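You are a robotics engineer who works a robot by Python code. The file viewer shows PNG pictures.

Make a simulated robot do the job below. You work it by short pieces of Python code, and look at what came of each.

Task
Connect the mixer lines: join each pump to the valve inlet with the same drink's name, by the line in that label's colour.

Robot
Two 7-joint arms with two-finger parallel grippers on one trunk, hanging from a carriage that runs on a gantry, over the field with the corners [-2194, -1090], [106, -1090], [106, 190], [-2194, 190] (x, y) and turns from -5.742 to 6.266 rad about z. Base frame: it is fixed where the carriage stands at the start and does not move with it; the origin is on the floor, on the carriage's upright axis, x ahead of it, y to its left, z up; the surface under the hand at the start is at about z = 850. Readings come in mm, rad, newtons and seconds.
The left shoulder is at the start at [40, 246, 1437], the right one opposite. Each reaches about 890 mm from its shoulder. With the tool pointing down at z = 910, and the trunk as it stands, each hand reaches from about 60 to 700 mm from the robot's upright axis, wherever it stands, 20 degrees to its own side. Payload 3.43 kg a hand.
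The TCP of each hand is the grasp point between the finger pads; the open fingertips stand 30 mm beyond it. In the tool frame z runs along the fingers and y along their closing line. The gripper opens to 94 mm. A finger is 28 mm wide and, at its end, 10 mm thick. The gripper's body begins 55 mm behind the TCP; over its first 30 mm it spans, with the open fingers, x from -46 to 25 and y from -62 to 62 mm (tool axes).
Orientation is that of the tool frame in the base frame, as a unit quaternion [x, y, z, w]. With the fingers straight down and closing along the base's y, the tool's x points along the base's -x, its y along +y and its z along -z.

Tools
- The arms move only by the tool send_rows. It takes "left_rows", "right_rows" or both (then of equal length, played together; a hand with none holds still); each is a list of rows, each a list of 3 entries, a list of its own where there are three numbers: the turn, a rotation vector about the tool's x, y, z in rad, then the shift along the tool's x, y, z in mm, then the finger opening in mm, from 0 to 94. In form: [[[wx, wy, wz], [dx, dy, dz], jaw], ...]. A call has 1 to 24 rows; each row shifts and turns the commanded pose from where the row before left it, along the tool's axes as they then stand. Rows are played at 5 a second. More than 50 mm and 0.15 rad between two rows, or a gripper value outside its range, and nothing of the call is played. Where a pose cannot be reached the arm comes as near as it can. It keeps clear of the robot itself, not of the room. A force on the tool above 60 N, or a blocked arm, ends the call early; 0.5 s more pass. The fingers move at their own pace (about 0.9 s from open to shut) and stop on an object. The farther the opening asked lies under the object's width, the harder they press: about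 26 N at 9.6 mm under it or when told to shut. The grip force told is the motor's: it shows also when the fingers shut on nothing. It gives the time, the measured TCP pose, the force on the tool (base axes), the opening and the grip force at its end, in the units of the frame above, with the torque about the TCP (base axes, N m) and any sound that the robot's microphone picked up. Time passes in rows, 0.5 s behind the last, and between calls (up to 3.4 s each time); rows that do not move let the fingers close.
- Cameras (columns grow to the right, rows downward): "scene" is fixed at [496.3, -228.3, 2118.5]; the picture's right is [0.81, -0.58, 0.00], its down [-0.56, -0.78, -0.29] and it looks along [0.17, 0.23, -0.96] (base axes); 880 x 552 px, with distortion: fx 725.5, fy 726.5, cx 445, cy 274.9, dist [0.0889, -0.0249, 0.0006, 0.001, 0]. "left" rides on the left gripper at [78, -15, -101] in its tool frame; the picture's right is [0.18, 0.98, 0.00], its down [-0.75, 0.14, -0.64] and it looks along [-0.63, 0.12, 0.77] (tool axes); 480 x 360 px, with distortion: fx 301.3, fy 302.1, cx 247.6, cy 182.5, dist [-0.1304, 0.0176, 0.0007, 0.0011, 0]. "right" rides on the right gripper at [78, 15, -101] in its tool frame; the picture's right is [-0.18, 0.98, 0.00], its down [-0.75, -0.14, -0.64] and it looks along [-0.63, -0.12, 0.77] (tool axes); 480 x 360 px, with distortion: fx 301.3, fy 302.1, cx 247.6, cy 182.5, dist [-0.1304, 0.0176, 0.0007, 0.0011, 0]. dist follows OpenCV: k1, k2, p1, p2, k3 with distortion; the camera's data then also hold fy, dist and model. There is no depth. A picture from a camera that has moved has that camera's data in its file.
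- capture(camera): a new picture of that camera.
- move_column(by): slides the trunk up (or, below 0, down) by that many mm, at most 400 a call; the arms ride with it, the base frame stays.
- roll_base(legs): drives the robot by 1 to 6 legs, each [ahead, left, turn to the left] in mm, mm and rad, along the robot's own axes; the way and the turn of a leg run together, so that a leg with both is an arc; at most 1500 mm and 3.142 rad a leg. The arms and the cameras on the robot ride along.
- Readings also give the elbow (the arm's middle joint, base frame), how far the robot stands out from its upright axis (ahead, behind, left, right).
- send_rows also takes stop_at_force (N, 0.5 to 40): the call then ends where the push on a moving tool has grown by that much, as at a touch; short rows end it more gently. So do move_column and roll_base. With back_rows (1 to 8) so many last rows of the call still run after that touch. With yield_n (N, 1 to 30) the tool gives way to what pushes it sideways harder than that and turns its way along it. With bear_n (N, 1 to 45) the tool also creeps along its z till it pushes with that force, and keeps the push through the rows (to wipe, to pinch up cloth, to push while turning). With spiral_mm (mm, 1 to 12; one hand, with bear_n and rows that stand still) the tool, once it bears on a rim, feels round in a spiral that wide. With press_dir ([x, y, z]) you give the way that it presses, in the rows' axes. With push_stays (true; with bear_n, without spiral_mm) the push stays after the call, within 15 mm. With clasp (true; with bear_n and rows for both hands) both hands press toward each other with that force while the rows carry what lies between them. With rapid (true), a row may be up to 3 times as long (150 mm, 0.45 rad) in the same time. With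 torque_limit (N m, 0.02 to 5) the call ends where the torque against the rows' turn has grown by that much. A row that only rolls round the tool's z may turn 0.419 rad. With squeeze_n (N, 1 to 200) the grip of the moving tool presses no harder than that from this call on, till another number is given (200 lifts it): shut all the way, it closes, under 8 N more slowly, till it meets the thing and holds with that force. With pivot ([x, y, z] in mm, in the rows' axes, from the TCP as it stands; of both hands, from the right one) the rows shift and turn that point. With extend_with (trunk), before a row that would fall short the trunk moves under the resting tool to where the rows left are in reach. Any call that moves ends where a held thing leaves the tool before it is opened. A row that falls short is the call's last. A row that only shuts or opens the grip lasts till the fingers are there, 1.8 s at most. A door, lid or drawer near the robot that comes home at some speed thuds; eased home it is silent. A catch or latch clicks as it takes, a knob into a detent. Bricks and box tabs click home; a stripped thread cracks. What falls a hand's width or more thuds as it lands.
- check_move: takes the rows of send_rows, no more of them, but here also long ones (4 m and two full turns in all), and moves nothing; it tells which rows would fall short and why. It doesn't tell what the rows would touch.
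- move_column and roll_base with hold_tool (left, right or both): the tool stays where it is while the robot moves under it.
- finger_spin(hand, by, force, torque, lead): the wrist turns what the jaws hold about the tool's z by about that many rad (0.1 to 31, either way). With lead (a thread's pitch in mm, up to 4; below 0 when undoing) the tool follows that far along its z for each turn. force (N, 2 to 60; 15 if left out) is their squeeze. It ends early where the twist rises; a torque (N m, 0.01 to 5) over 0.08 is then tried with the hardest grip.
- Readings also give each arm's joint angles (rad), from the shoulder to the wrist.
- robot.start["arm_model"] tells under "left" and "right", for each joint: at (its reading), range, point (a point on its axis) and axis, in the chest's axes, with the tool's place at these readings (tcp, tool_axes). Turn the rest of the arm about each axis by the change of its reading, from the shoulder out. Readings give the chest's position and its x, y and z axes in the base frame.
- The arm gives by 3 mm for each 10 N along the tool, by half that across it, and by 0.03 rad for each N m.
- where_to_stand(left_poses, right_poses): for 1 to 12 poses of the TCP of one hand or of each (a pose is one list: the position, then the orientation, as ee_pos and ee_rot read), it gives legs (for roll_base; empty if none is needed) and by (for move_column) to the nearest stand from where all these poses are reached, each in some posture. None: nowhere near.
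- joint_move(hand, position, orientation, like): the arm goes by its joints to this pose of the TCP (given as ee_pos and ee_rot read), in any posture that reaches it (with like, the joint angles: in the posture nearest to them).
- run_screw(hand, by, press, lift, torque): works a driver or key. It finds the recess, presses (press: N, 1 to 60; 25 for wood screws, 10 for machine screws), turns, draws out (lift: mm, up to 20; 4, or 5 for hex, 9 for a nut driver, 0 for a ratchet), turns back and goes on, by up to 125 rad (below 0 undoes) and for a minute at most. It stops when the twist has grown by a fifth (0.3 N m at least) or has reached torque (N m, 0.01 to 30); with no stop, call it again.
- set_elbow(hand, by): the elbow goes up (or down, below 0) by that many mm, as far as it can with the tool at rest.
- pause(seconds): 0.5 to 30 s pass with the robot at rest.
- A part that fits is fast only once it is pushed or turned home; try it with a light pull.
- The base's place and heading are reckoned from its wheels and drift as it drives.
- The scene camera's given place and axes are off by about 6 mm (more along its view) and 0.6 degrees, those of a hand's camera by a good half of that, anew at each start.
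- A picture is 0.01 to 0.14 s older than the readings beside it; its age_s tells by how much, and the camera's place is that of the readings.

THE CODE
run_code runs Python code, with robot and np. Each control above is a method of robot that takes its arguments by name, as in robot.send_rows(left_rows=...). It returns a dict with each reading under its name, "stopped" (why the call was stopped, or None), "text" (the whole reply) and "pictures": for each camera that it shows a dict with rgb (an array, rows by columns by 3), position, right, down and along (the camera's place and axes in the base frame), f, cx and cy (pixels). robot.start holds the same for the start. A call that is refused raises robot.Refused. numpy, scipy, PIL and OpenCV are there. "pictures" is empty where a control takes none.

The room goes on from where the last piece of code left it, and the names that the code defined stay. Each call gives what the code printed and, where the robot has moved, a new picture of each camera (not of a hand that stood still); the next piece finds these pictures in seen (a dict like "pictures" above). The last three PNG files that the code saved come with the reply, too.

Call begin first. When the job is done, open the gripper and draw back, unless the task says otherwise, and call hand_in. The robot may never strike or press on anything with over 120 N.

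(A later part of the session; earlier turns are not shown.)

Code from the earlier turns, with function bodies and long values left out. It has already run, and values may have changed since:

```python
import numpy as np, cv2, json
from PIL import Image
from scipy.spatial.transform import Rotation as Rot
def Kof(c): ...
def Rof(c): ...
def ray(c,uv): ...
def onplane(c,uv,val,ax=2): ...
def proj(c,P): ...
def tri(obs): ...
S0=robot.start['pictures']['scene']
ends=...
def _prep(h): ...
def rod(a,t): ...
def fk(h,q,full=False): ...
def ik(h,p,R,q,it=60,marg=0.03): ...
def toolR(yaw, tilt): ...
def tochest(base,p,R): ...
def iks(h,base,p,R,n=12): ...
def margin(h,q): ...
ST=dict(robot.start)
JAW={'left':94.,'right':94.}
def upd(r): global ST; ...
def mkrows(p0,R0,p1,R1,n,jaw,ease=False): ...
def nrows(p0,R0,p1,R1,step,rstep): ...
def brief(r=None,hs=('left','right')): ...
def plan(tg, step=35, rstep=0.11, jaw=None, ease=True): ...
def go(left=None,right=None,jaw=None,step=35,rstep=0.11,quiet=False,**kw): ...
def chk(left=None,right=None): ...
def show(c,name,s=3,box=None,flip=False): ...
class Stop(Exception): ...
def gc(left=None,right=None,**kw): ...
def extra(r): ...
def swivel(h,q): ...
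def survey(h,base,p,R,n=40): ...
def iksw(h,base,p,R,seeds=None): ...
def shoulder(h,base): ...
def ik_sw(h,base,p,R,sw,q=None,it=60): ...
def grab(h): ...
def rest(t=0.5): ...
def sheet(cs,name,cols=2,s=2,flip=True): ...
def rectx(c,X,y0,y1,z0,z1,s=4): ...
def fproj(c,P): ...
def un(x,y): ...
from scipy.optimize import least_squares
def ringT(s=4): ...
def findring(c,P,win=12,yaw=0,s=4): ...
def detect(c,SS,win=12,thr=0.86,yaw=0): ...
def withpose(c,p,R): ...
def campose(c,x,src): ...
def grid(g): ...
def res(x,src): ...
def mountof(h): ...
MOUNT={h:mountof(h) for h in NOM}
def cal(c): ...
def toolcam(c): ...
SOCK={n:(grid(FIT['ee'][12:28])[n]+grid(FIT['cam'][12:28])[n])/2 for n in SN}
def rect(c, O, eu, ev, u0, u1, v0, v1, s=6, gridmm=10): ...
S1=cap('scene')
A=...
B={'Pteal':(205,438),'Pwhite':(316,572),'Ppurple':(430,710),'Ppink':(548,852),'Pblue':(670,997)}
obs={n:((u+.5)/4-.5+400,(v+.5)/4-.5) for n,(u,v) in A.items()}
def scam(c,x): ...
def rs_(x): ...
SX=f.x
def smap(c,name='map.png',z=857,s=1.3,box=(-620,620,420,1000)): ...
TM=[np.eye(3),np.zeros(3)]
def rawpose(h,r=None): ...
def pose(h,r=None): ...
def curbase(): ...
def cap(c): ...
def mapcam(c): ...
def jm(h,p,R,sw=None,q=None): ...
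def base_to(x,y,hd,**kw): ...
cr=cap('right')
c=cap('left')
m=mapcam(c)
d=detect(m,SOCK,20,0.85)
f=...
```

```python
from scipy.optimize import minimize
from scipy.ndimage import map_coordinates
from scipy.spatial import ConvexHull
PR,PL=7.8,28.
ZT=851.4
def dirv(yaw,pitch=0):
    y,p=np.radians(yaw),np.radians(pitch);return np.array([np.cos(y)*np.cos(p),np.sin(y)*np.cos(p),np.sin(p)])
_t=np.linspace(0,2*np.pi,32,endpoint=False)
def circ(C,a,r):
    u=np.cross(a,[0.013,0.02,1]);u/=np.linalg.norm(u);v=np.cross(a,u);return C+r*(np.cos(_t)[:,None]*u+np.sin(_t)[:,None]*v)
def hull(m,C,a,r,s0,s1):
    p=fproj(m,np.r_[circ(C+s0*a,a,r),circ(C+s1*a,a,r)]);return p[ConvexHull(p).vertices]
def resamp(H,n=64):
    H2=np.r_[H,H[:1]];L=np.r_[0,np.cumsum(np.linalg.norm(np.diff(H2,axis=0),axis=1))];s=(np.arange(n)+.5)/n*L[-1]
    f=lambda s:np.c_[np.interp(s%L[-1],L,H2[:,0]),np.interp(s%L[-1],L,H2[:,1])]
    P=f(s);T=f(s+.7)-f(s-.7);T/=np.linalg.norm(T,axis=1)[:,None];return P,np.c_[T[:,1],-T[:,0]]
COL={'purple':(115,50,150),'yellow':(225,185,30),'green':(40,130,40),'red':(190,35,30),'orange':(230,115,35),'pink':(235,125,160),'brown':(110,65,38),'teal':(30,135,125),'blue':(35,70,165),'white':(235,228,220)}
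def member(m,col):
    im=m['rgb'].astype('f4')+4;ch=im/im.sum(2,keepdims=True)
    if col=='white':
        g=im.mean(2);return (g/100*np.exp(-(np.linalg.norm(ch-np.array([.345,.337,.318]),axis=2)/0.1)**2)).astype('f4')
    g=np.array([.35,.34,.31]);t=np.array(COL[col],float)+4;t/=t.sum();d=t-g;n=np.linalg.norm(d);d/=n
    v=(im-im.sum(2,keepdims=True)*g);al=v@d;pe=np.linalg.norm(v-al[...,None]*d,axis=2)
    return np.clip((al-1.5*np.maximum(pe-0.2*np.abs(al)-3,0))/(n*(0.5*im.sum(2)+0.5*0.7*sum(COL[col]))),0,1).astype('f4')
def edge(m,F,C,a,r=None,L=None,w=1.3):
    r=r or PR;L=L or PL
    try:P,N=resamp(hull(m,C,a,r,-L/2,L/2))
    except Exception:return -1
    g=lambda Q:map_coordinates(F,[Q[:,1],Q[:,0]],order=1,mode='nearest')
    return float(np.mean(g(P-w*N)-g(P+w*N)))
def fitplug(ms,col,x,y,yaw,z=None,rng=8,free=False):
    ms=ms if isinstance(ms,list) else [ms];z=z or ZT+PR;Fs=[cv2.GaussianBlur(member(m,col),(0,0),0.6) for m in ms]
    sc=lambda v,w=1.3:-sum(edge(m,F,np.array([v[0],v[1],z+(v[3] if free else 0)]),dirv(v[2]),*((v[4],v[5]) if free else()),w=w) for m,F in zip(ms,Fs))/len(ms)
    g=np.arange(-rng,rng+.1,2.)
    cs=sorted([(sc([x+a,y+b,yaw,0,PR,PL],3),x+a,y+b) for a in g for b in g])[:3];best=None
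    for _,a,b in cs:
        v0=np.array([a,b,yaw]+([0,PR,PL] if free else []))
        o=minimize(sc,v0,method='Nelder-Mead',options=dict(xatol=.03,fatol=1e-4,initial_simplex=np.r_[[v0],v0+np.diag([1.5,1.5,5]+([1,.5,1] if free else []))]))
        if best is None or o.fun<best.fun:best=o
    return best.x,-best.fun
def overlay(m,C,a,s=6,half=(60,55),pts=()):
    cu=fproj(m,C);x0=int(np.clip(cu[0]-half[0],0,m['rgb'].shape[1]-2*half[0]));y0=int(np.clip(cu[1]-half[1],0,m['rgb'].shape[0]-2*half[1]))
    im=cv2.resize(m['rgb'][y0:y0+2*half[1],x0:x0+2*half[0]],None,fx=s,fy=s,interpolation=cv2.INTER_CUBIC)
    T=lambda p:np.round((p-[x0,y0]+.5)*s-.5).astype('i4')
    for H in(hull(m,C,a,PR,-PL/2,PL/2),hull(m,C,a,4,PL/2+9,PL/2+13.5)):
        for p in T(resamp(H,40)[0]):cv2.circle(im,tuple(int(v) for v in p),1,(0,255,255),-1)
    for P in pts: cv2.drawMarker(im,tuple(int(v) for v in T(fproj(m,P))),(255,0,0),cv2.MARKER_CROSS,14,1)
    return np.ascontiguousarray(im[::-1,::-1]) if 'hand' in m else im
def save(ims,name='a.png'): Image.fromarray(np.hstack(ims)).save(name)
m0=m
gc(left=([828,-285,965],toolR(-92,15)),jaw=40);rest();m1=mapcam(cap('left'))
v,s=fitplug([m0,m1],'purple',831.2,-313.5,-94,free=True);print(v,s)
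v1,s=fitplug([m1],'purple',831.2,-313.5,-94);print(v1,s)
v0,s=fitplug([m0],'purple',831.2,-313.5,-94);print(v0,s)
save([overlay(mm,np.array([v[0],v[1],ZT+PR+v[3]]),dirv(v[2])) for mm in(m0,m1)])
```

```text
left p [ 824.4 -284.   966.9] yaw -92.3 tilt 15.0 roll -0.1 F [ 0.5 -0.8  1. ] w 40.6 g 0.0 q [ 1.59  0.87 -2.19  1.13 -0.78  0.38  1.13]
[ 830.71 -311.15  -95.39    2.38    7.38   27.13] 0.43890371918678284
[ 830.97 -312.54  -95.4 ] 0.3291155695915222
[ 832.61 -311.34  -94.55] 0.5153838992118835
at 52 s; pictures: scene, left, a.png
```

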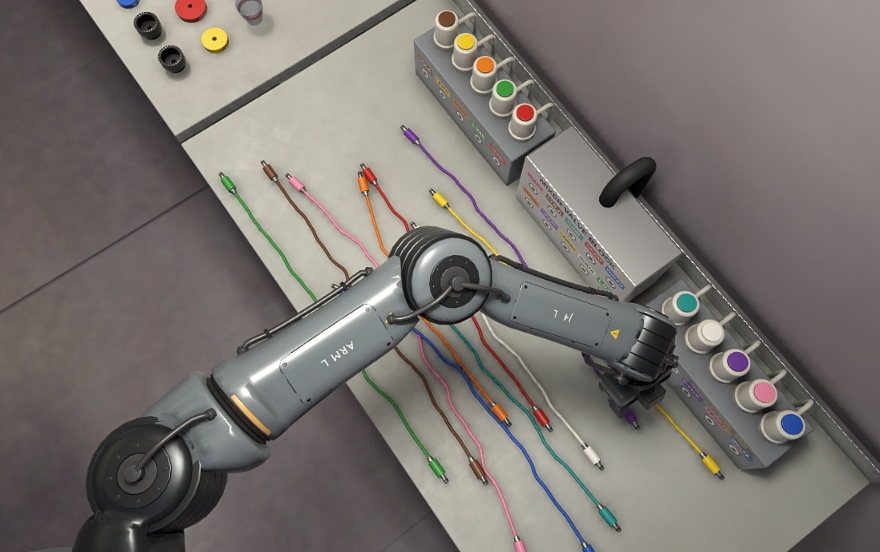

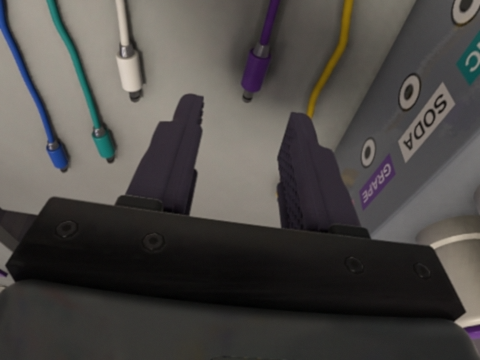

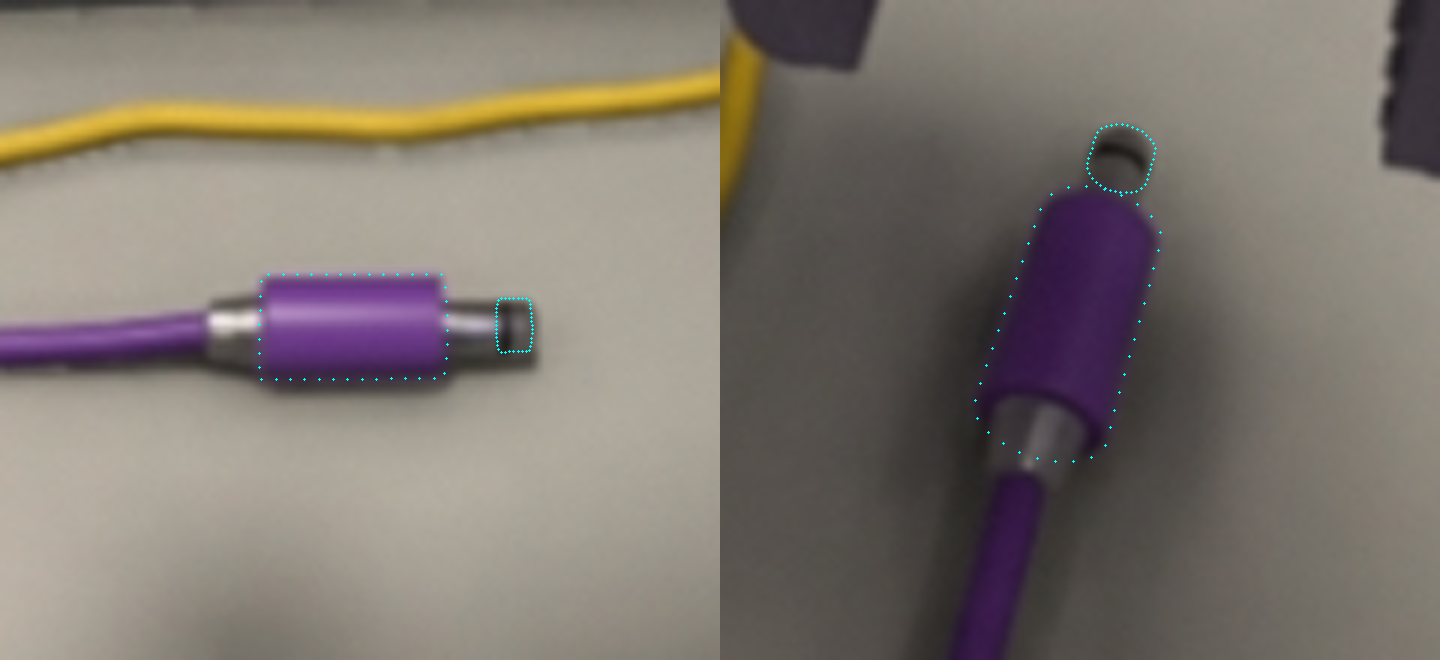

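```python
PR,PL=7.5,27.5
brief(hs=('left',))
C=np.array([830.8,-311.2,861.]);yaw=-95.3;a=dirv(yaw);Rg=toolR(yaw,30)
tg=np.r_[(C-14*a)[:2],915];print(tg)
gc(left=(tg,Rg),jaw=34)
for i in range(2): rest();brief(hs=('left',))
upd(robot.send_rows(left_rows=[[[0,0,0],[0,0,0],34]]*2));brief(hs=('left',))
gc(left=(tg,Rg));gc(left=(tg,Rg))
m2=mapcam(cap('left'));v1,s=fitplug([m2],'purple',831,-311,-95,z=861,rng=4);print(v1,s)
v,s=fitplug([m0,m1,m2],'purple',831,-311,-95,z=861,rng=2,free=True);print(v,s)
```

```text
left p [ 824.8 -283.9  967.3] yaw -92.1 tilt 15.0 roll -0.1 F [ 0.7 -0.7  0. ] w 40.6 g 0.1 q [ 1.59  0.87 -2.19  1.13 -0.78  0.38  1.13]
[ 832.09 -297.26  915.  ]
  left p [ 832.5 -295.3  916.1] yaw -95.3 tilt 30.1 roll 0.2 F [ 0.9 -0.6 -0.3] w 34.3 g 0.0 q [ 1.35  0.89 -2.07  0.98 -0.46  0.53  1.06]
  left p [ 832.1 -295.4  916. ] yaw -95.3 tilt 30.0 roll 0.2 F [0.8 0.4 0. ] w 34.3 g 0.1 q [ 1.35  0.89 -2.07  0.98 -0.46  0.53  1.06]
  left p [ 832.1 -295.4  916.1] yaw -95.3 tilt 30.0 roll 0.2 F [-0.3  0.6 -0.3] w 34.3 g 0.1 q [ 1.35  0.89 -2.07  0.98 -0.46  0.53  1.06]
  left p [ 832.1 -295.4  916.1] yaw -95.3 tilt 30.0 roll 0.2 F [ 0.2  0.2 -1. ] w 34.3 g 0.1 q [ 1.35  0.89 -2.07  0.98 -0.46  0.53  1.06]
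  left p [ 830.8 -300.4  914.2] yaw -95.4 tilt 29.9 roll -0.4 F [-0.3 -0.7 -0.4] w 34.3 g 0.0 q [ 1.35  0.87 -2.07  0.97 -0.47  0.54  1.06]
  left p [ 833.  -295.   914.8] yaw -95.4 tilt 30.1 roll 0.0 F [-0.4  1.4  0.1] w 34.3 g 0.1 q [ 1.35  0.89 -2.07  0.97 -0.46  0.54  1.05]
[ 831.36 -309.77  -95.33] 0.3118715286254883
[ 831.09 -311.18  -94.96   -0.03    7.38   27.07] 0.38374175628026325
at 56 s; pictures: scene, left
```

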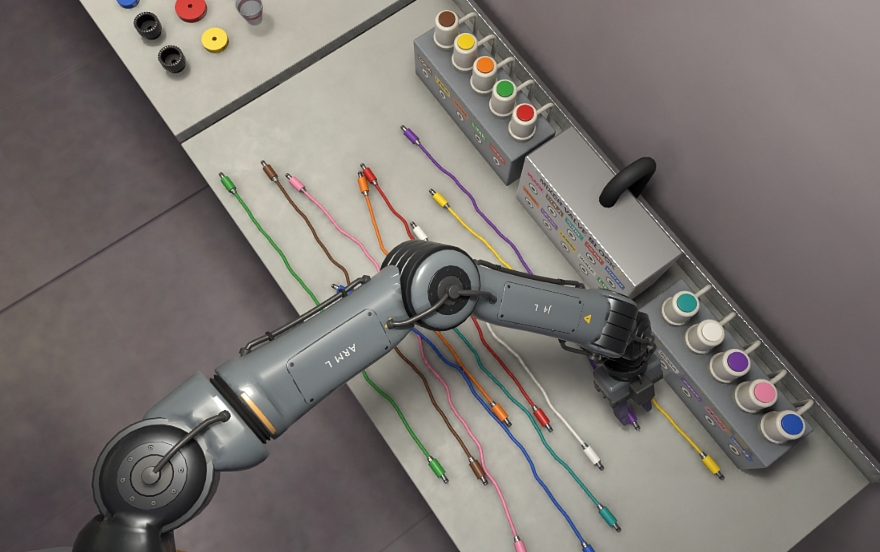

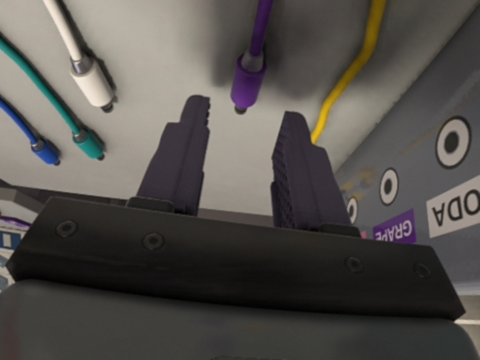

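```python
def rel(h,d,n=1,jaw=None,tail=0,**kw):
    if jaw is not None:JAW[h]=jaw
    p,R=pose(h);rows=[[[0,0,0],[float(v) for v in R.T@np.array(d,float)/n],float(JAW[h])]]*n+[[[0,0,0],[0,0,0],float(JAW[h])]]*tail
    r=upd(robot.send_rows(**{h+'_rows':rows},**kw));ex=extra(r)
    if r['stopped'] or ex: print('  stopped:',r['stopped'],ex)
    return r
cum=np.zeros(3);p0=pose('left')[0];c0=cap('left')
for d in [(0,-1,0)]*3+[(0,1,0)]*3+[(1,0,0)]*2+[(-1,0,0)]*2+[(0,0,1),(0,0,1),(0,0,-1),(0,0,-1),(0,-4,0),(0,4,0)]:
    rel('left',d);cum+=d;pa=pose('left')[0];rest();c=cap('left');v,s=fitplug(mapcam(c),'purple',831,-311,-95,z=861,rng=2)
    print(cum,'read',pa-p0,pose('left')[0]-p0,'cam',c['position']-c0['position'],'plug',v,ST['chest position'])
```

```text
[ 0. -1.  0.] read [ 0.6 -0.7 -0.8] [ 0.5 -0.6 -0.8] cam [-1.  -0.6 -0.3] plug [ 831.27 -308.47  -95.36] [90.9, -203.5, 1373.0]
[ 0. -2.  0.] read [ 1.  -3.   0.3] [ 1.  -2.8  0.2] cam [-0.6 -3.2 -1.6] plug [ 831.8  -308.75  -95.38] [90.9, -203.5, 1373.0]
[ 0. -3.  0.] read [ 0.5 -2.5  0.3] [ 0.4 -2.4  0.1] cam [-0.9 -3.3 -0.2] plug [ 830.54 -308.85  -95.46] [90.9, -203.5, 1373.0]
[ 0. -2.  0.] read [ 0.4 -2.4  0.1] [ 0.5 -2.3  0.2] cam [-0.9 -3.3 -0.2] plug [ 830.51 -308.94  -95.41] [90.9, -203.5, 1373.0]
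[ 0. -1.  0.] read [ 0.5 -3.1 -1. ] [ 0.6 -3.3 -0.8] cam [-0.5 -2.4 -0.7] plug [ 831.45 -308.78  -95.52] [90.9, -203.5, 1373.0]
[0. 0. 0.] read [-0.1 -1.4 -1.2] [-0.1 -1.1 -1.3] cam [-0.8 -1.5 -0.3] plug [ 831.2  -308.8   -95.47] [90.9, -203.5, 1373.0]
[1. 0. 0.] read [ 0.7  0.3 -1. ] [ 0.7  0.5 -1.1] cam [-0.3 -1.4  0.8] plug [ 831.28 -310.37  -95.2 ] [90.9, -203.5, 1373.0]
[2. 0. 0.] read [ 1.7 -0.3  1. ] [ 1.6 -0.2  0.9] cam [-0.1 -1.7  0.7] plug [ 830.98 -311.3   -95.39] [90.9, -203.5, 1373.0]
[1. 0. 0.] read [ 1.6 -0.2  0.9] [ 1.6 -0.2  0.9] cam [-0.1 -1.7  0.7] plug [ 830.92 -311.23  -95.57] [90.9, -203.5, 1373.0]
[0. 0. 0.] read [ 0.5  1.6 -0.1] [0.5 1.6 0. ] cam [-1.5  0.1 -0.6] plug [ 831.11 -309.22  -95.56] [90.9, -203.5, 1373.0]
[0. 0. 1.] read [ 0.9 -0.3  0.9] [ 0.9 -0.3  0.8] cam [-1.4 -0.8  0.8] plug [ 830.59 -310.22  -95.45] [90.9, -203.5, 1373.0]
[0. 0. 2.] read [1.2 0.1 0.3] [1.2 0.2 0.2] cam [-0.5 -0.9  0.9] plug [ 831.18 -308.21  -95.46] [90.9, -203.5, 1373.0]
[0. 0. 1.] read [1.2 0.2 0.2] [1.2 0.2 0.2] cam [-0.5 -0.9  0.8] plug [ 831.23 -308.2   -95.46] [90.9, -203.5, 1373.0]
[0. 0. 0.] read [1.2 0.1 0.8] [1.  0.2 0.7] cam [-1.2  0.3  1.1] plug [ 830.98 -309.99  -95.15] [90.9, -203.5, 1373.0]
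[ 0. -4.  0.] read [ 0.9 -4.7  0.3] [ 0.9 -4.5  0.3] cam [ 0.2 -5.6  1.1] plug [ 831.84 -308.99  -95.4 ] [90.9, -203.5, 1373.0]
[0. 0. 0.] read [0.  0.1 0.3] [0.  0.4 0.2] cam [ 0.3 -2.1  2. ] plug [ 831.22 -310.    -95.51] [90.9, -203.5, 1373.0]
at 72 s; pictures: scene
```

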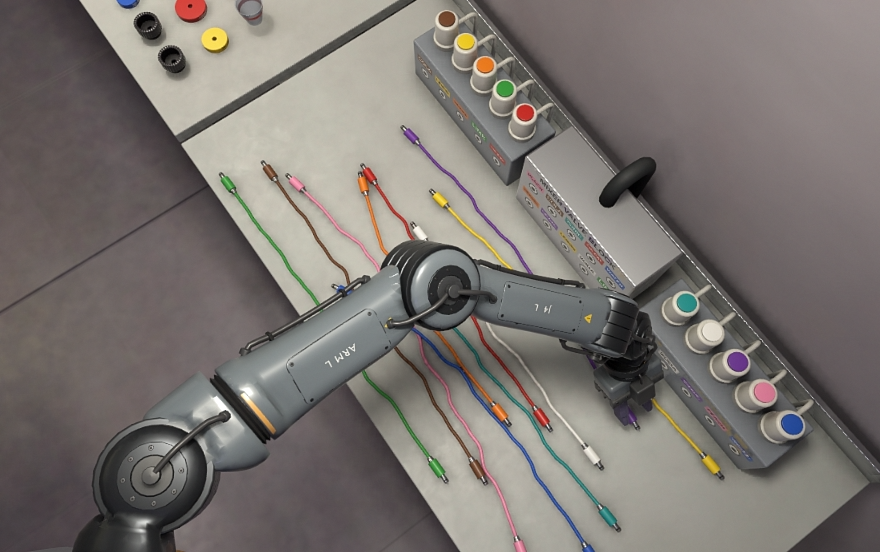

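```python
C=np.array([831.1,-311.0,861.]);yaw=-95.2;a=dirv(yaw);Rg=toolR(yaw,30)
gc(left=(np.r_[(C-14*a)[:2],896],Rg),step=10)
r=rel('left',(0,0,-19.2),24,stop_at_force=3);brief(hs=('left',));print(r['text'])
rest();brief(hs=('left',))
```

```text
left p [ 832.9 -297.8  895.2] yaw -95.4 tilt 30.1 roll 0.0 F [0.3 0.5 0.6] w 34.3 g 0.1 q [ 1.29  0.84 -2.05  0.9  -0.43  0.56  1.05]
  stopped: stopped in row 18 (left hand): the force on the tool changed by as much as was asked; the commanded pose now lies on the row's line, as far along as the tool got ["stopped in row 18 (left hand): the force on the tool changed by as much as was asked; the commanded pose now lies on the row's line, as far along as the tool got"]
  left p [ 832.6 -296.8  883.2] yaw -94.9 tilt 30.0 roll 0.1 F [0.1 0.3 0. ] w 34.3 g 0.1 q [ 1.26  0.82 -2.04  0.86 -0.41  0.56  1.05]
time_s: 76.7
left_ee_pos: [832.6, -296.8, 883.2]
left_ee_rot: [0.712, 0.653, -0.19, 0.176]
left_contact_force: [0.1, 0.3, 0.0]
left_torque: [-0.02, 0.02, 0.02]
left_gripper_width: 34.3
left_grasp_force: 0.1
left_joint angles: [1.257, 0.822, -2.037, 0.86, -0.415, 0.562, 1.051]
left_elbow: [616.6, -52.3, 1282.6]
right_ee_pos: [210.2, -735.9, 1178.7]
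right_ee_rot: [0.37, 0.92, -0.05, 0.122]
right_contact_force: [0.6, 0.5, -0.2]
right_torque: [0.03, 0.01, -0.01]
right_gripper_width: 94.1
right_grasp_force: 0.1
right_joint angles: [2.135, 1.047, -2.033, 2.155, -1.323, 0.01, 2.649]
right_elbow: [-120.3, -727.3, 1462.3]
left joints allow a turn about the tool's z of: [4.363, -3.142]
trunk travel left (down, up): [-525.0, 256.0]
robot x, y, heading: [92.4, -199.9, -0.762]
stands out: [639.0, 94.0, 580.0, 602.0]
chest position: [91.0, -203.5, 1373.0]
chest axes: [[0.7221, -0.6918, 0.0], [0.6918, 0.7221, 0.0], [0.0, 0.0, 1.0]]
stopped in row 18 (left hand): the force on the tool changed by as much as was asked; the commanded pose now lies on the row's line, as far along as the tool got
  left p [ 832.6 -296.8  883.2] yaw -94.9 tilt 30.0 roll 0.1 F [ 0.2  0.6 -0.2] w 34.3 g 0.0 q [ 1.26  0.82 -2.04  0.86 -0.41  0.56  1.05]
at 77 s; pictures: scene, left
```

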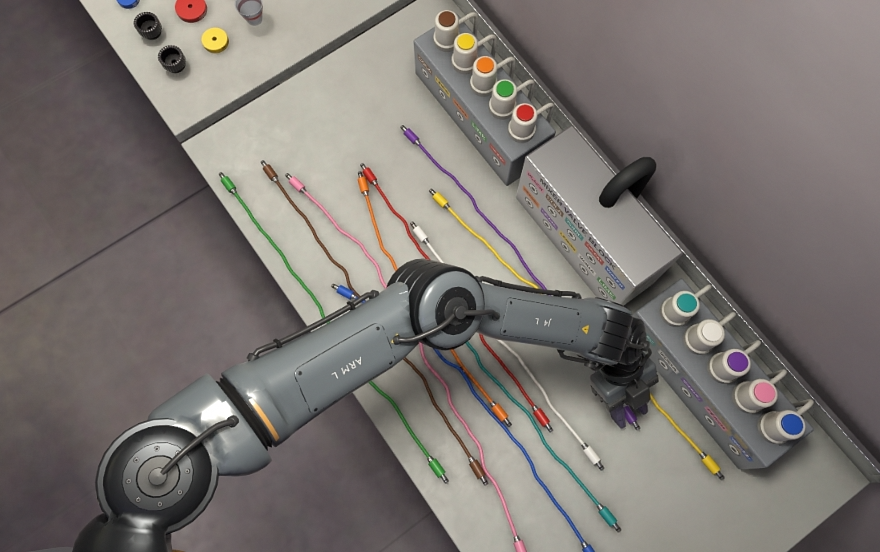

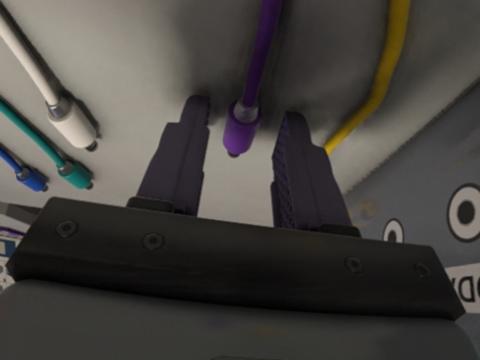

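```python
def jaw(h,w,n=1,**kw):
    JAW[h]=w;r=upd(robot.send_rows(**{h+'_rows':[[[0,0,0],[0,0,0],float(w)]]*n},**kw));ex=extra(r)
    if r['stopped'] or ex: print('  stopped:',r['stopped'],ex)
    return r
cA=cap('left')
jaw('left',0,2);brief(hs=('left',));cB=cap('left')
rel('left',(0,0,20),3);rel('left',(-5,20,50),3);rest();brief(hs=('left',));cC=cap('left')
R30=toolR(0,30)   # grip frame: x along the plug, z up, origin at the TCP
def gripcam(c):
    t,M=MOUNT[c['hand']];return withpose(c,R30@t,R30@M)
ims=[]
for c in(cA,cB,cC):
    g=gripcam(c);v,s=fitplug(g,'purple',14,0,0,z=-23,rng=4);print(v,s);ims.append(overlay(g,np.array([v[0],v[1],-23]),dirv(v[2]),6,(45,55)))
save(ims)
```

```text
stopped: None ['left_mean force: [0.31, -0.02, 0.48]', 'right_mean force: [0.0, -0.12, 0.08]']
  left p [ 832.8 -296.7  883.3] yaw -94.9 tilt 30.0 roll 0.1 F [ 0.  -0.2  1.3] w 14.6 g 26.2 q [ 1.26  0.82 -2.04  0.86 -0.41  0.56  1.05]
  left p [ 828.4 -276.9  952.1] yaw -94.9 tilt 30.0 roll 0.1 F [0.  0.4 0.7] w 14.6 g 26.3 q [ 1.43  1.   -2.03  1.13 -0.56  0.48  1.02]
[12.93 -0.48 -0.77] 0.31201767921447754
[13.01  0.77 -0.3 ] 0.19233384728431702
[13.69  0.66 -1.02] 0.16812299191951752
at 81 s; pictures: scene, left, a.png
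```

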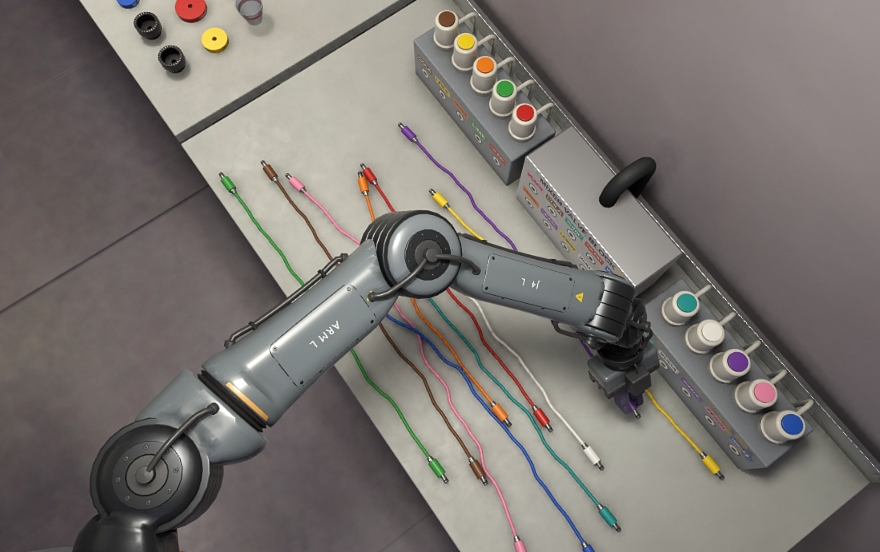

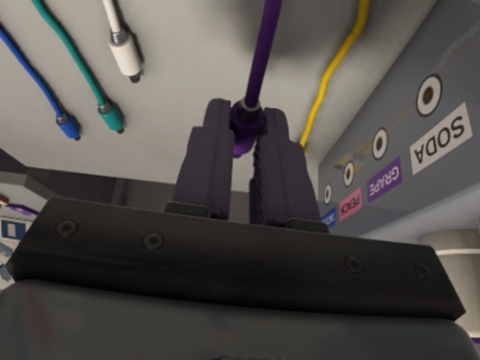

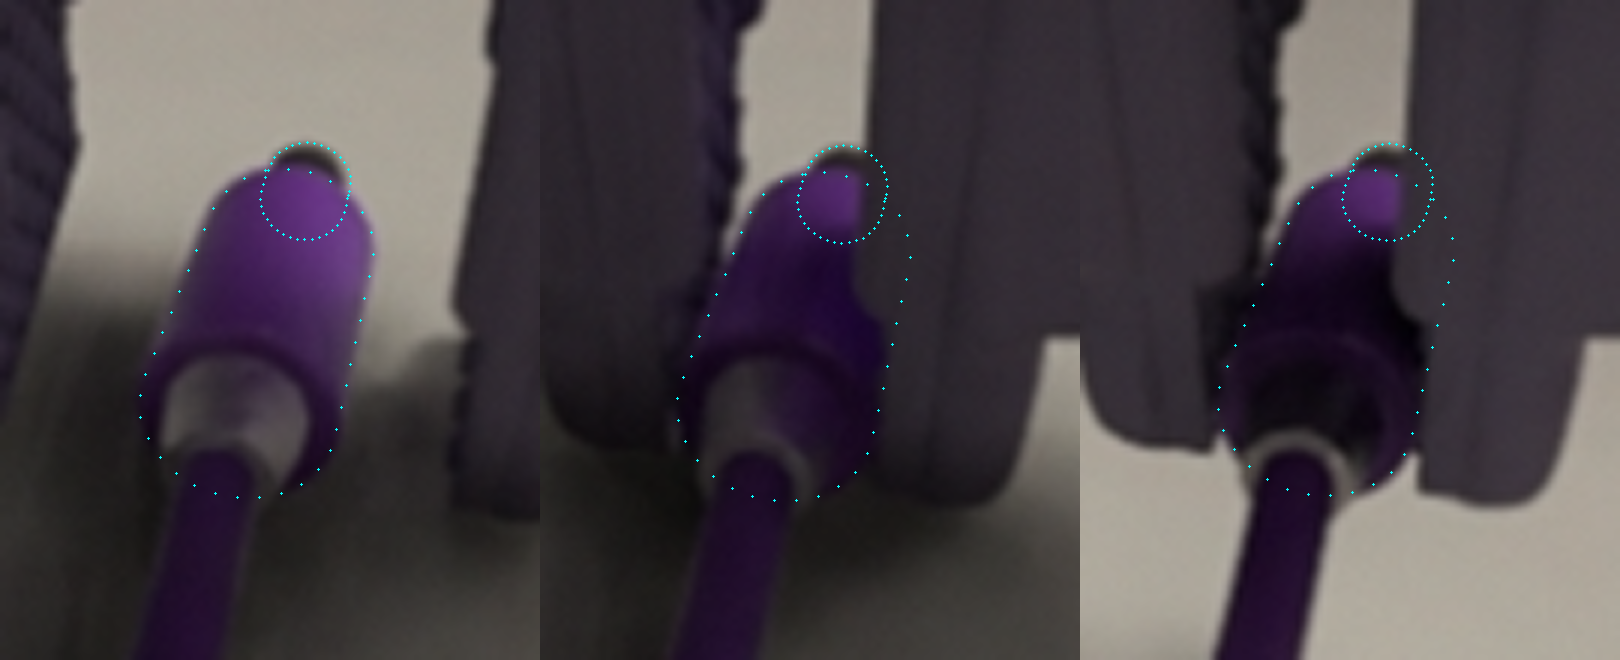

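```python
gc(left=[([825,-280,985],toolR(-80,30)),([845,-320,975],toolR(0,30)),([850,-335.5,925],toolR(0,30))],step=25,rstep=0.09);rest()
c=cap('left');m=mapcam(c);d=detect(m,SOCK,10,0.7)
for n,f in d.items():print(n,round(f[1],2),f[2]-SOCK[n])
show(c,'a.png',2.5,flip=True)
```

```text
left p [ 849.5 -336.6  925.1] yaw -0.2 tilt 30.1 roll 0.1 F [-0.6  0.2 -0.3] w 14.6 g 25.9 q [ 1.26  0.7  -1.74  1.06 -0.9  -0.5   2.64]
Pteal 0.98 [ 0.    0.69 -0.57]
Ppink 0.97 [ 0.    0.54 -0.42]
Pblue 0.98 [ 0.    0.47 -0.39]
at 86 s; pictures: scene, left, a.png
```

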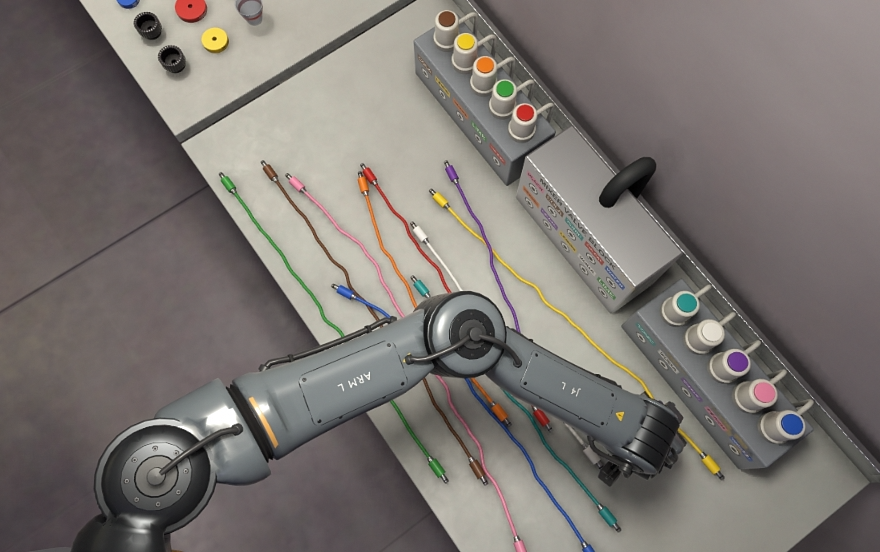

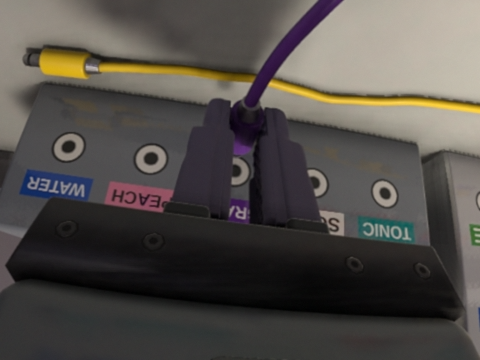

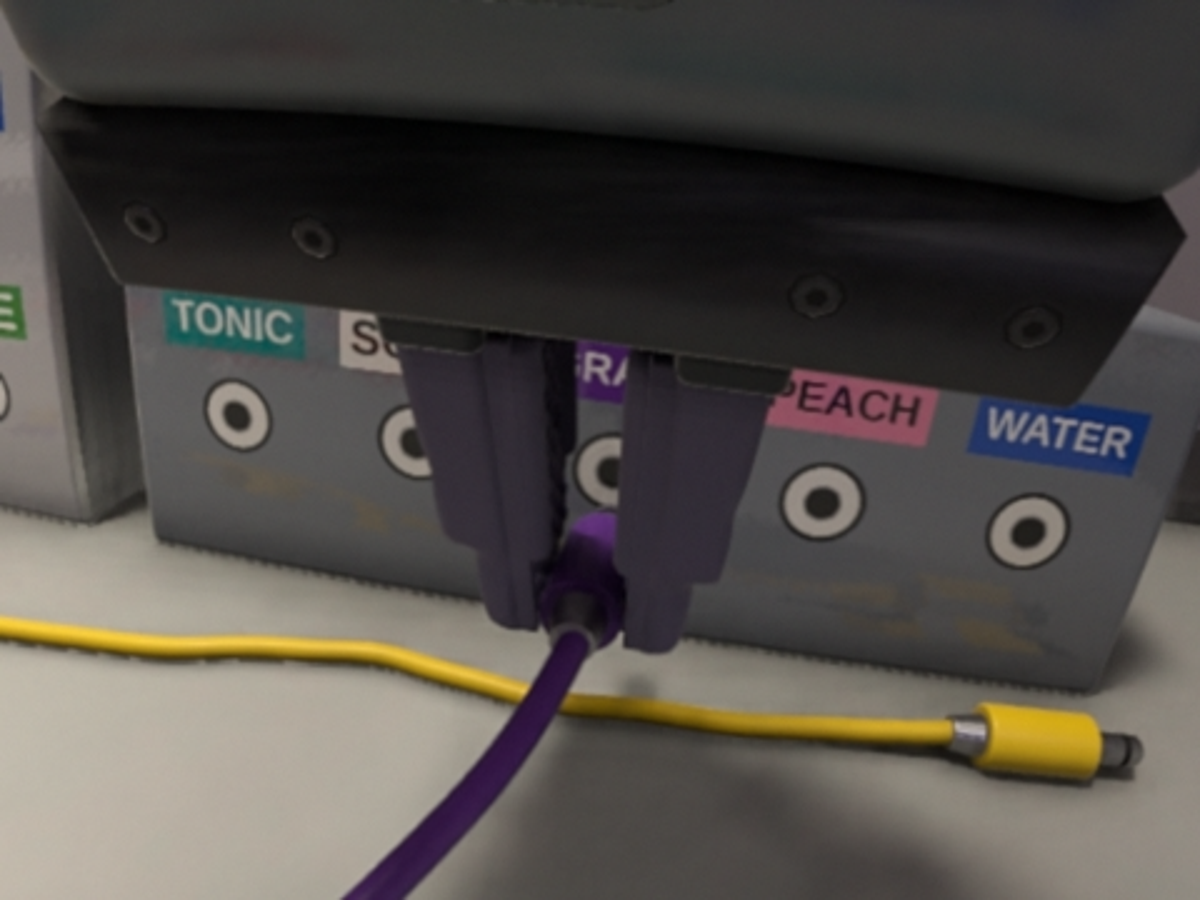

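```python
def locate(h,win=8,thr=0.88,sp=(2,2,1.5),c=None):
    c=c or cap(h);m=mapcam(c);d=detect(m,SOCK,win,thr)
    if not d: return c,m,0
    P=np.array([SOCK[n] for n in d]);U=np.array([f[0] for f in d.values()]);R0=Rof(m)
    mk=lambda x:withpose(m,m['position']+x[:3],Rot.from_rotvec(x[3:]/1000).as_matrix()@R0)
    f=least_squares(lambda x:np.r_[((fproj(mk(x),P)-U)/0.25).ravel(),x/np.r_[sp,3,3,4]],np.zeros(6),loss='soft_l1',f_scale=2)
    mm=mk(f.x);mm['corr']=f.x;mm['rms']=np.sqrt(np.mean(f.fun[:-6]**2))*.25
    return c,mm,len(d)
def toolfromcam(m):
    t,M=MOUNT[m['hand']];R=Rof(m)@M.T;return m['position']-R@t,R
HELD={}
def tiperr(h,name,verbose=True,**kw):
    c,m,n=locate(h,**kw);p,R=toolfromcam(m);G=R@R30.T;H=HELD[h]
    tip=p+G@H['tip'];ax=G@H['ax'];e=tip-SOCK[name]
    if verbose:print('  tip-socket',np.round(e,1),'axis yaw %.1f pitch %.1f'%(np.degrees(np.arctan2(ax[1],ax[0])),np.degrees(np.arcsin(ax[2]))),'rings',n,'corr',np.round(m.get('corr',[0]*3)[:3],1),'rms %.2f'%m.get('rms',0))
    return e,m,n
HELD['left']=dict(tip=np.array([40.6,0.6,-23.]),ax=np.array([1.,0,0]))
e,m,n=tiperr('left','Ppurple')
rel('left',np.array([-6,0,0])-e,4);rest();e,m,n=tiperr('left','Ppurple')
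if np.hypot(e[1],e[2])>0.6:
    rel('left',np.array([-4,0,0])-e,2);rest();e,m,n=tiperr('left','Ppurple')
brief(hs=('left',))
p,R=toolfromcam(m);G=R@R30.T
save([overlay(m,p+G@(HELD['left']['tip']-[27.2,0,0]),G[:,0],7,(60,55),[SOCK['Ppurple']])])
```

```text
tip-socket [-31.6  -2.7   1.6] axis yaw -0.2 pitch 0.1 rings 3 corr [ 0.1 -0.5  0.3] rms 0.02
  tip-socket [-6.   0.9  0.3] axis yaw -0.2 pitch 0.2 rings 4 corr [ 0.5 -0.4  0. ] rms 0.01
  tip-socket [-2.9  0.   0.2] axis yaw -0.2 pitch 0.2 rings 4 corr [ 0.7 -0.1 -0.9] rms 0.02
  left p [ 877.6 -335.   924.7] yaw -0.2 tilt 30.1 roll 0.1 F [-0.2 -0.1 -0.2] w 14.6 g 25.8 q [ 1.29  0.66 -1.79  0.93 -0.86 -0.41  2.59]
at 89 s; pictures: scene, left, a.png
```

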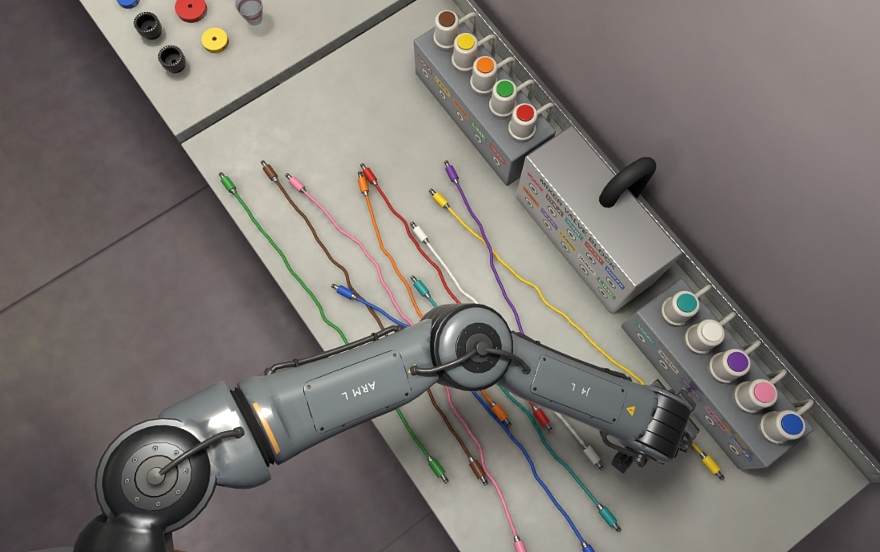

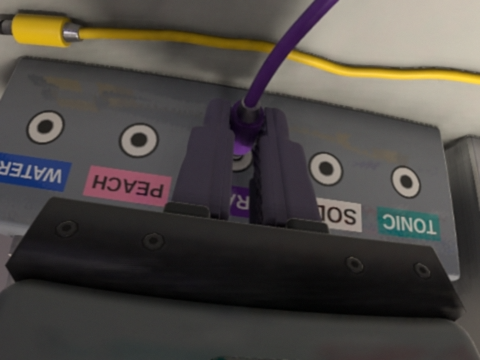

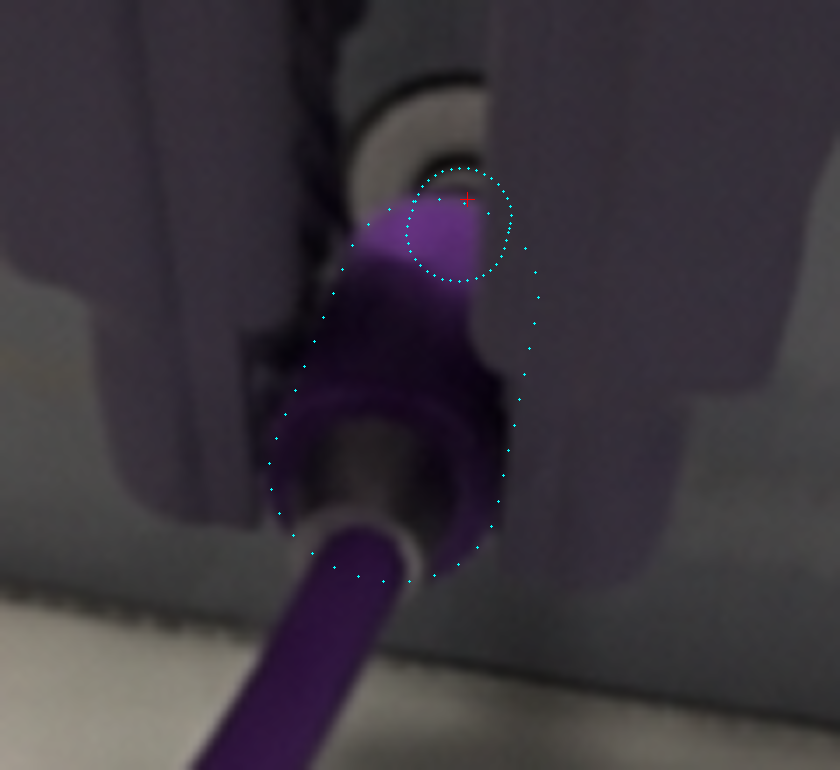

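```python
for i in range(14):
    r=rel('left',(1.5,0,0),2,stop_at_force=15);r2=rest()
    e,m,n=tiperr('left','Ppurple',verbose=False);F=np.array(r2['left_contact_force'])
    print(i,'e',np.round(e,1),n,'F',F,'T',r2['left_torque'],r2['left_gripper_width'],extra(r2))
    if r['stopped'] or np.linalg.norm(F)>14 or e[0]>14.5:break
p,R=toolfromcam(m);G=R@R30.T
save([overlay(m,p+G@(HELD['left']['tip']-[27.2,0,0]),G[:,0],7,(60,55),[SOCK['Ppurple']])])
```

```text
0 e [-2.   0.2 -0.7] 4 F [-0.7  0.3  0.1] T [0.0, -0.02, -0.02] 14.6 ['left_mean force: [0.03, 0.22, -0.35]', 'right_mean force: [0.32, 0.06, -0.37]']
1 e [-0.7  0.4 -0.9] 4 F [-0.7  0.1 -0.3] T [-0.03, -0.01, -0.04] 14.6 ['left_mean force: [0.33, 0.15, -0.55]', 'right_mean force: [-0.26, -0.08, 0.07]']
2 e [-0.3  0.1 -0.8] 4 F [-1.8  0.5  0.7] T [0.04, -0.02, 0.02] 14.6 ['left_mean force: [-1.36, 0.66, 0.47]', 'right_mean force: [-0.37, 0.33, -0.23]']
3 e [-0.1 -0.  -0.8] 4 F [-3.6  1.8  1.4] T [0.03, 0.0, 0.06] 14.6 ['left_mean force: [-3.29, 2.34, 1.68]', 'right_mean force: [0.5, -0.06, -0.04]']
4 e [ 2.6 -0.1 -0.5] 4 F [-3.   0.3  0.4] T [0.01, -0.02, 0.01] 14.6 ['left_mean force: [-5.8, 1.29, 2.43]', 'right_mean force: [0.2, 0.32, -0.09]']
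5 e [ 4.4 -0.1 -0.4] 4 F [-3.1  0.3  3.8] T [0.02, -0.09, 0.01] 14.6 ['left_mean force: [-3.68, 0.26, 3.22]', 'right_mean force: [0.18, -0.38, 0.22]']
6 e [ 5.8 -0.1 -0.4] 4 F [-3.  -0.5  1.2] T [-0.02, -0.04, -0.06] 14.6 ['left_mean force: [-3.35, -0.66, 1.11]', 'right_mean force: [-0.16, 0.13, 0.12]']
7 e [ 6.4 -0.1 -0.4] 4 F [-6.6  1.   3.6] T [-0.01, -0.04, 0.02] 14.6 ['left_mean force: [-5.83, 0.56, 4.52]', 'right_mean force: [-0.17, 0.21, -0.06]']
8 e [ 6.8 -0.1 -0.4] 4 F [-7.4 -0.6  4.5] T [0.01, -0.02, 0.01] 14.6 ['left_mean force: [-7.52, 0.27, 4.58]', 'right_mean force: [-0.32, 0.15, -0.06]']
9 e [ 7.4 -0.1 -0.4] 4 F [-9.5  1.1  5.9] T [0.0, 0.02, 0.0] 14.6 ['left_mean force: [-9.61, 0.65, 5.92]', 'right_mean force: [-0.14, -0.02, -0.53]']
10 e [ 7.8 -0.1 -0.5] 4 F [-10.3   2.3   7.3] T [0.07, 0.02, 0.04] 14.6 ['left_mean force: [-10.77, 1.61, 6.71]', 'right_mean force: [-0.03, 0.02, -0.24]']
11 e [ 8.3 -0.2 -0.8] 4 F [-14.1   2.7   7.9] T [0.08, 0.09, 0.05] 14.6 ['left_mean force: [-13.33, 2.06, 8.02]', 'right_mean force: [0.1, -0.04, -0.38]']
at 104 s; pictures: scene, left, a.png
```

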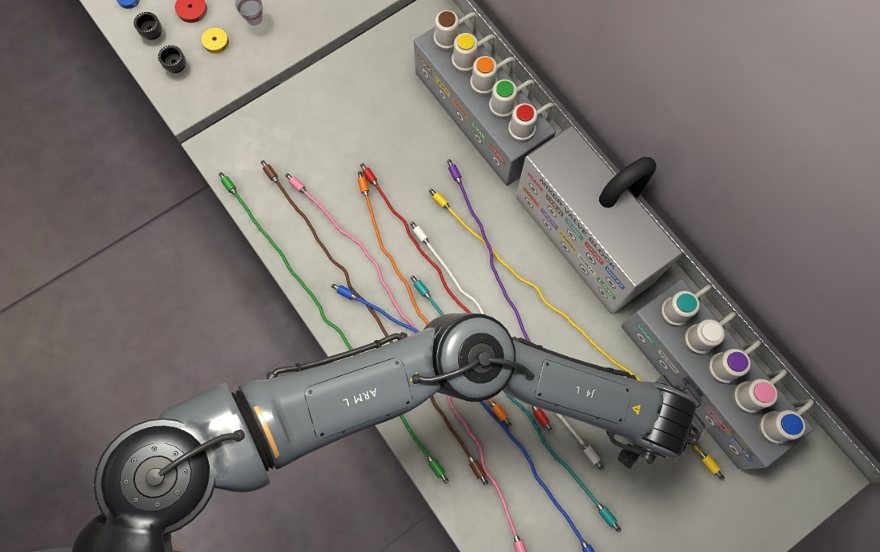

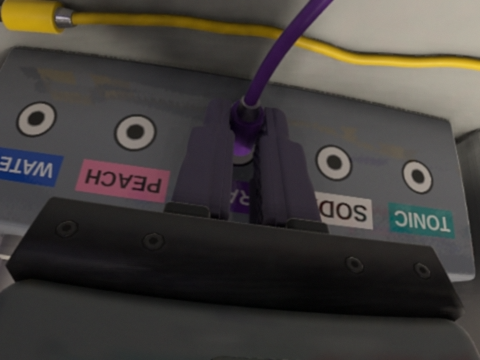

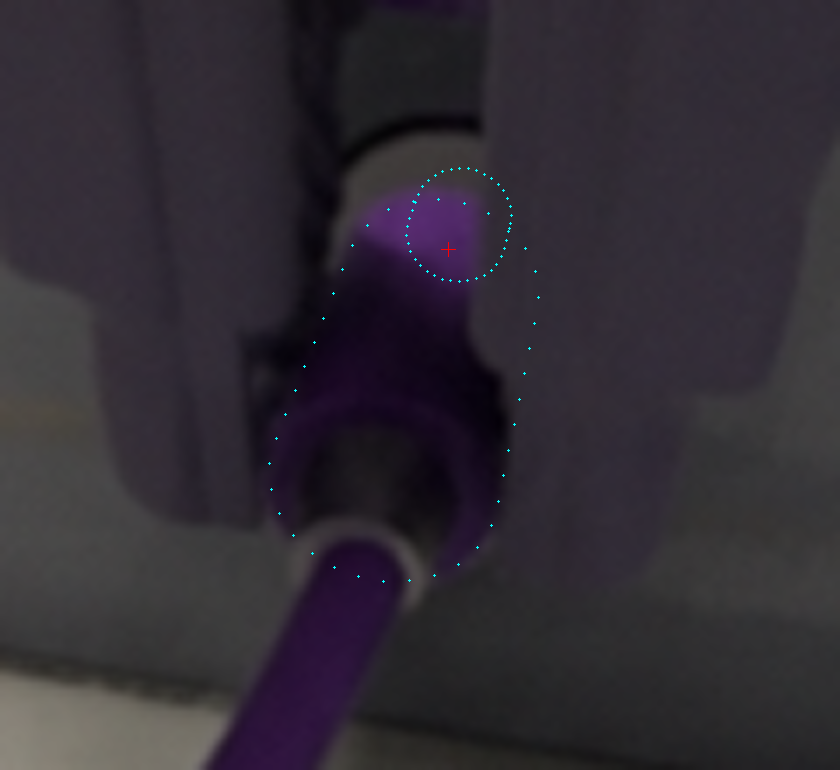

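```python
def meanF(h,t=0.5):
    r=rest(t);return np.array(r[h+'_mean force'] if h+'_mean force' in r else r[h+'_contact_force'])
F=meanF('left');print([k for k in ST if 'mean' in k],F)
for i in range(10):
    d=np.r_[0 if np.hypot(F[1],F[2])>5 else 1.2,np.clip(0.2*F[1:],-1.5,1.5)]
    r=rel('left',d,2);F=meanF('left')
    e,m,n=tiperr('left','Ppurple',verbose=False)
    print(i,'d',d,'e',np.round(e,1),n,'F',F,'T',ST['left_torque'],ST['left_gripper_width'])
    if r['stopped'] or np.linalg.norm(F)>24 or e[0]>14.5:break
p,R=toolfromcam(m);G=R@R30.T
save([overlay(m,p+G@(HELD['left']['tip']-[27.2,0,0]),G[:,0],7,(60,55),[SOCK['Ppurple']])])
```

```text
['left_mean force', 'right_mean force'] [-13.38   1.94   7.47]
0 d [0.   0.39 1.49] e [ 8.4 -0.2 -0.8] 4 F [-11.91   1.67   3.64] T [0.05, 0.21, 0.03] 14.6
1 d [1.2  0.33 0.73] e [ 8.4 -0.2 -0.8] 4 F [-10.8    1.09   1.83] T [0.04, 0.24, 0.01] 14.6
2 d [1.2  0.22 0.37] e [ 8.4 -0.2 -0.8] 4 F [-11.84   0.43   1.56] T [0.03, 0.24, 0.01] 14.6
3 d [1.2  0.09 0.31] e [ 8.9 -0.2 -0.8] 4 F [-13.69   0.2    2.38] T [0.02, 0.29, 0.0] 14.6
  stopped: None ['heard: snap']
4 d [1.2  0.04 0.48] e [12.1 -0.2 -0.7] 4 F [-10.8   -0.34   1.18] T [-0.02, 0.31, 0.0] 14.6
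5 d [ 1.2  -0.07  0.24] e [12.5 -0.2 -0.6] 4 F [-12.    -0.53   1.51] T [-0.03, 0.31, -0.01] 14.6
6 d [ 1.2  -0.11  0.3 ] e [12.5 -0.2 -0.6] 4 F [-13.14  -1.28   2.14] T [-0.04, 0.31, -0.08] 14.6
7 d [ 1.2  -0.26  0.43] e [12.6 -0.2 -0.7] 4 F [-16.02  -0.09   1.93] T [-0.01, 0.41, 0.0] 14.6
8 d [ 1.2  -0.02  0.39] e [12.6 -0.2 -0.7] 4 F [-16.57   0.48   0.73] T [0.0, 0.45, 0.03] 14.6
9 d [1.2  0.1  0.15] e [12.7 -0.2 -0.7] 4 F [-18.42   0.12  -0.79] T [-0.02, 0.56, 0.06] 14.6
at 115 s; pictures: scene, left, a.png
```

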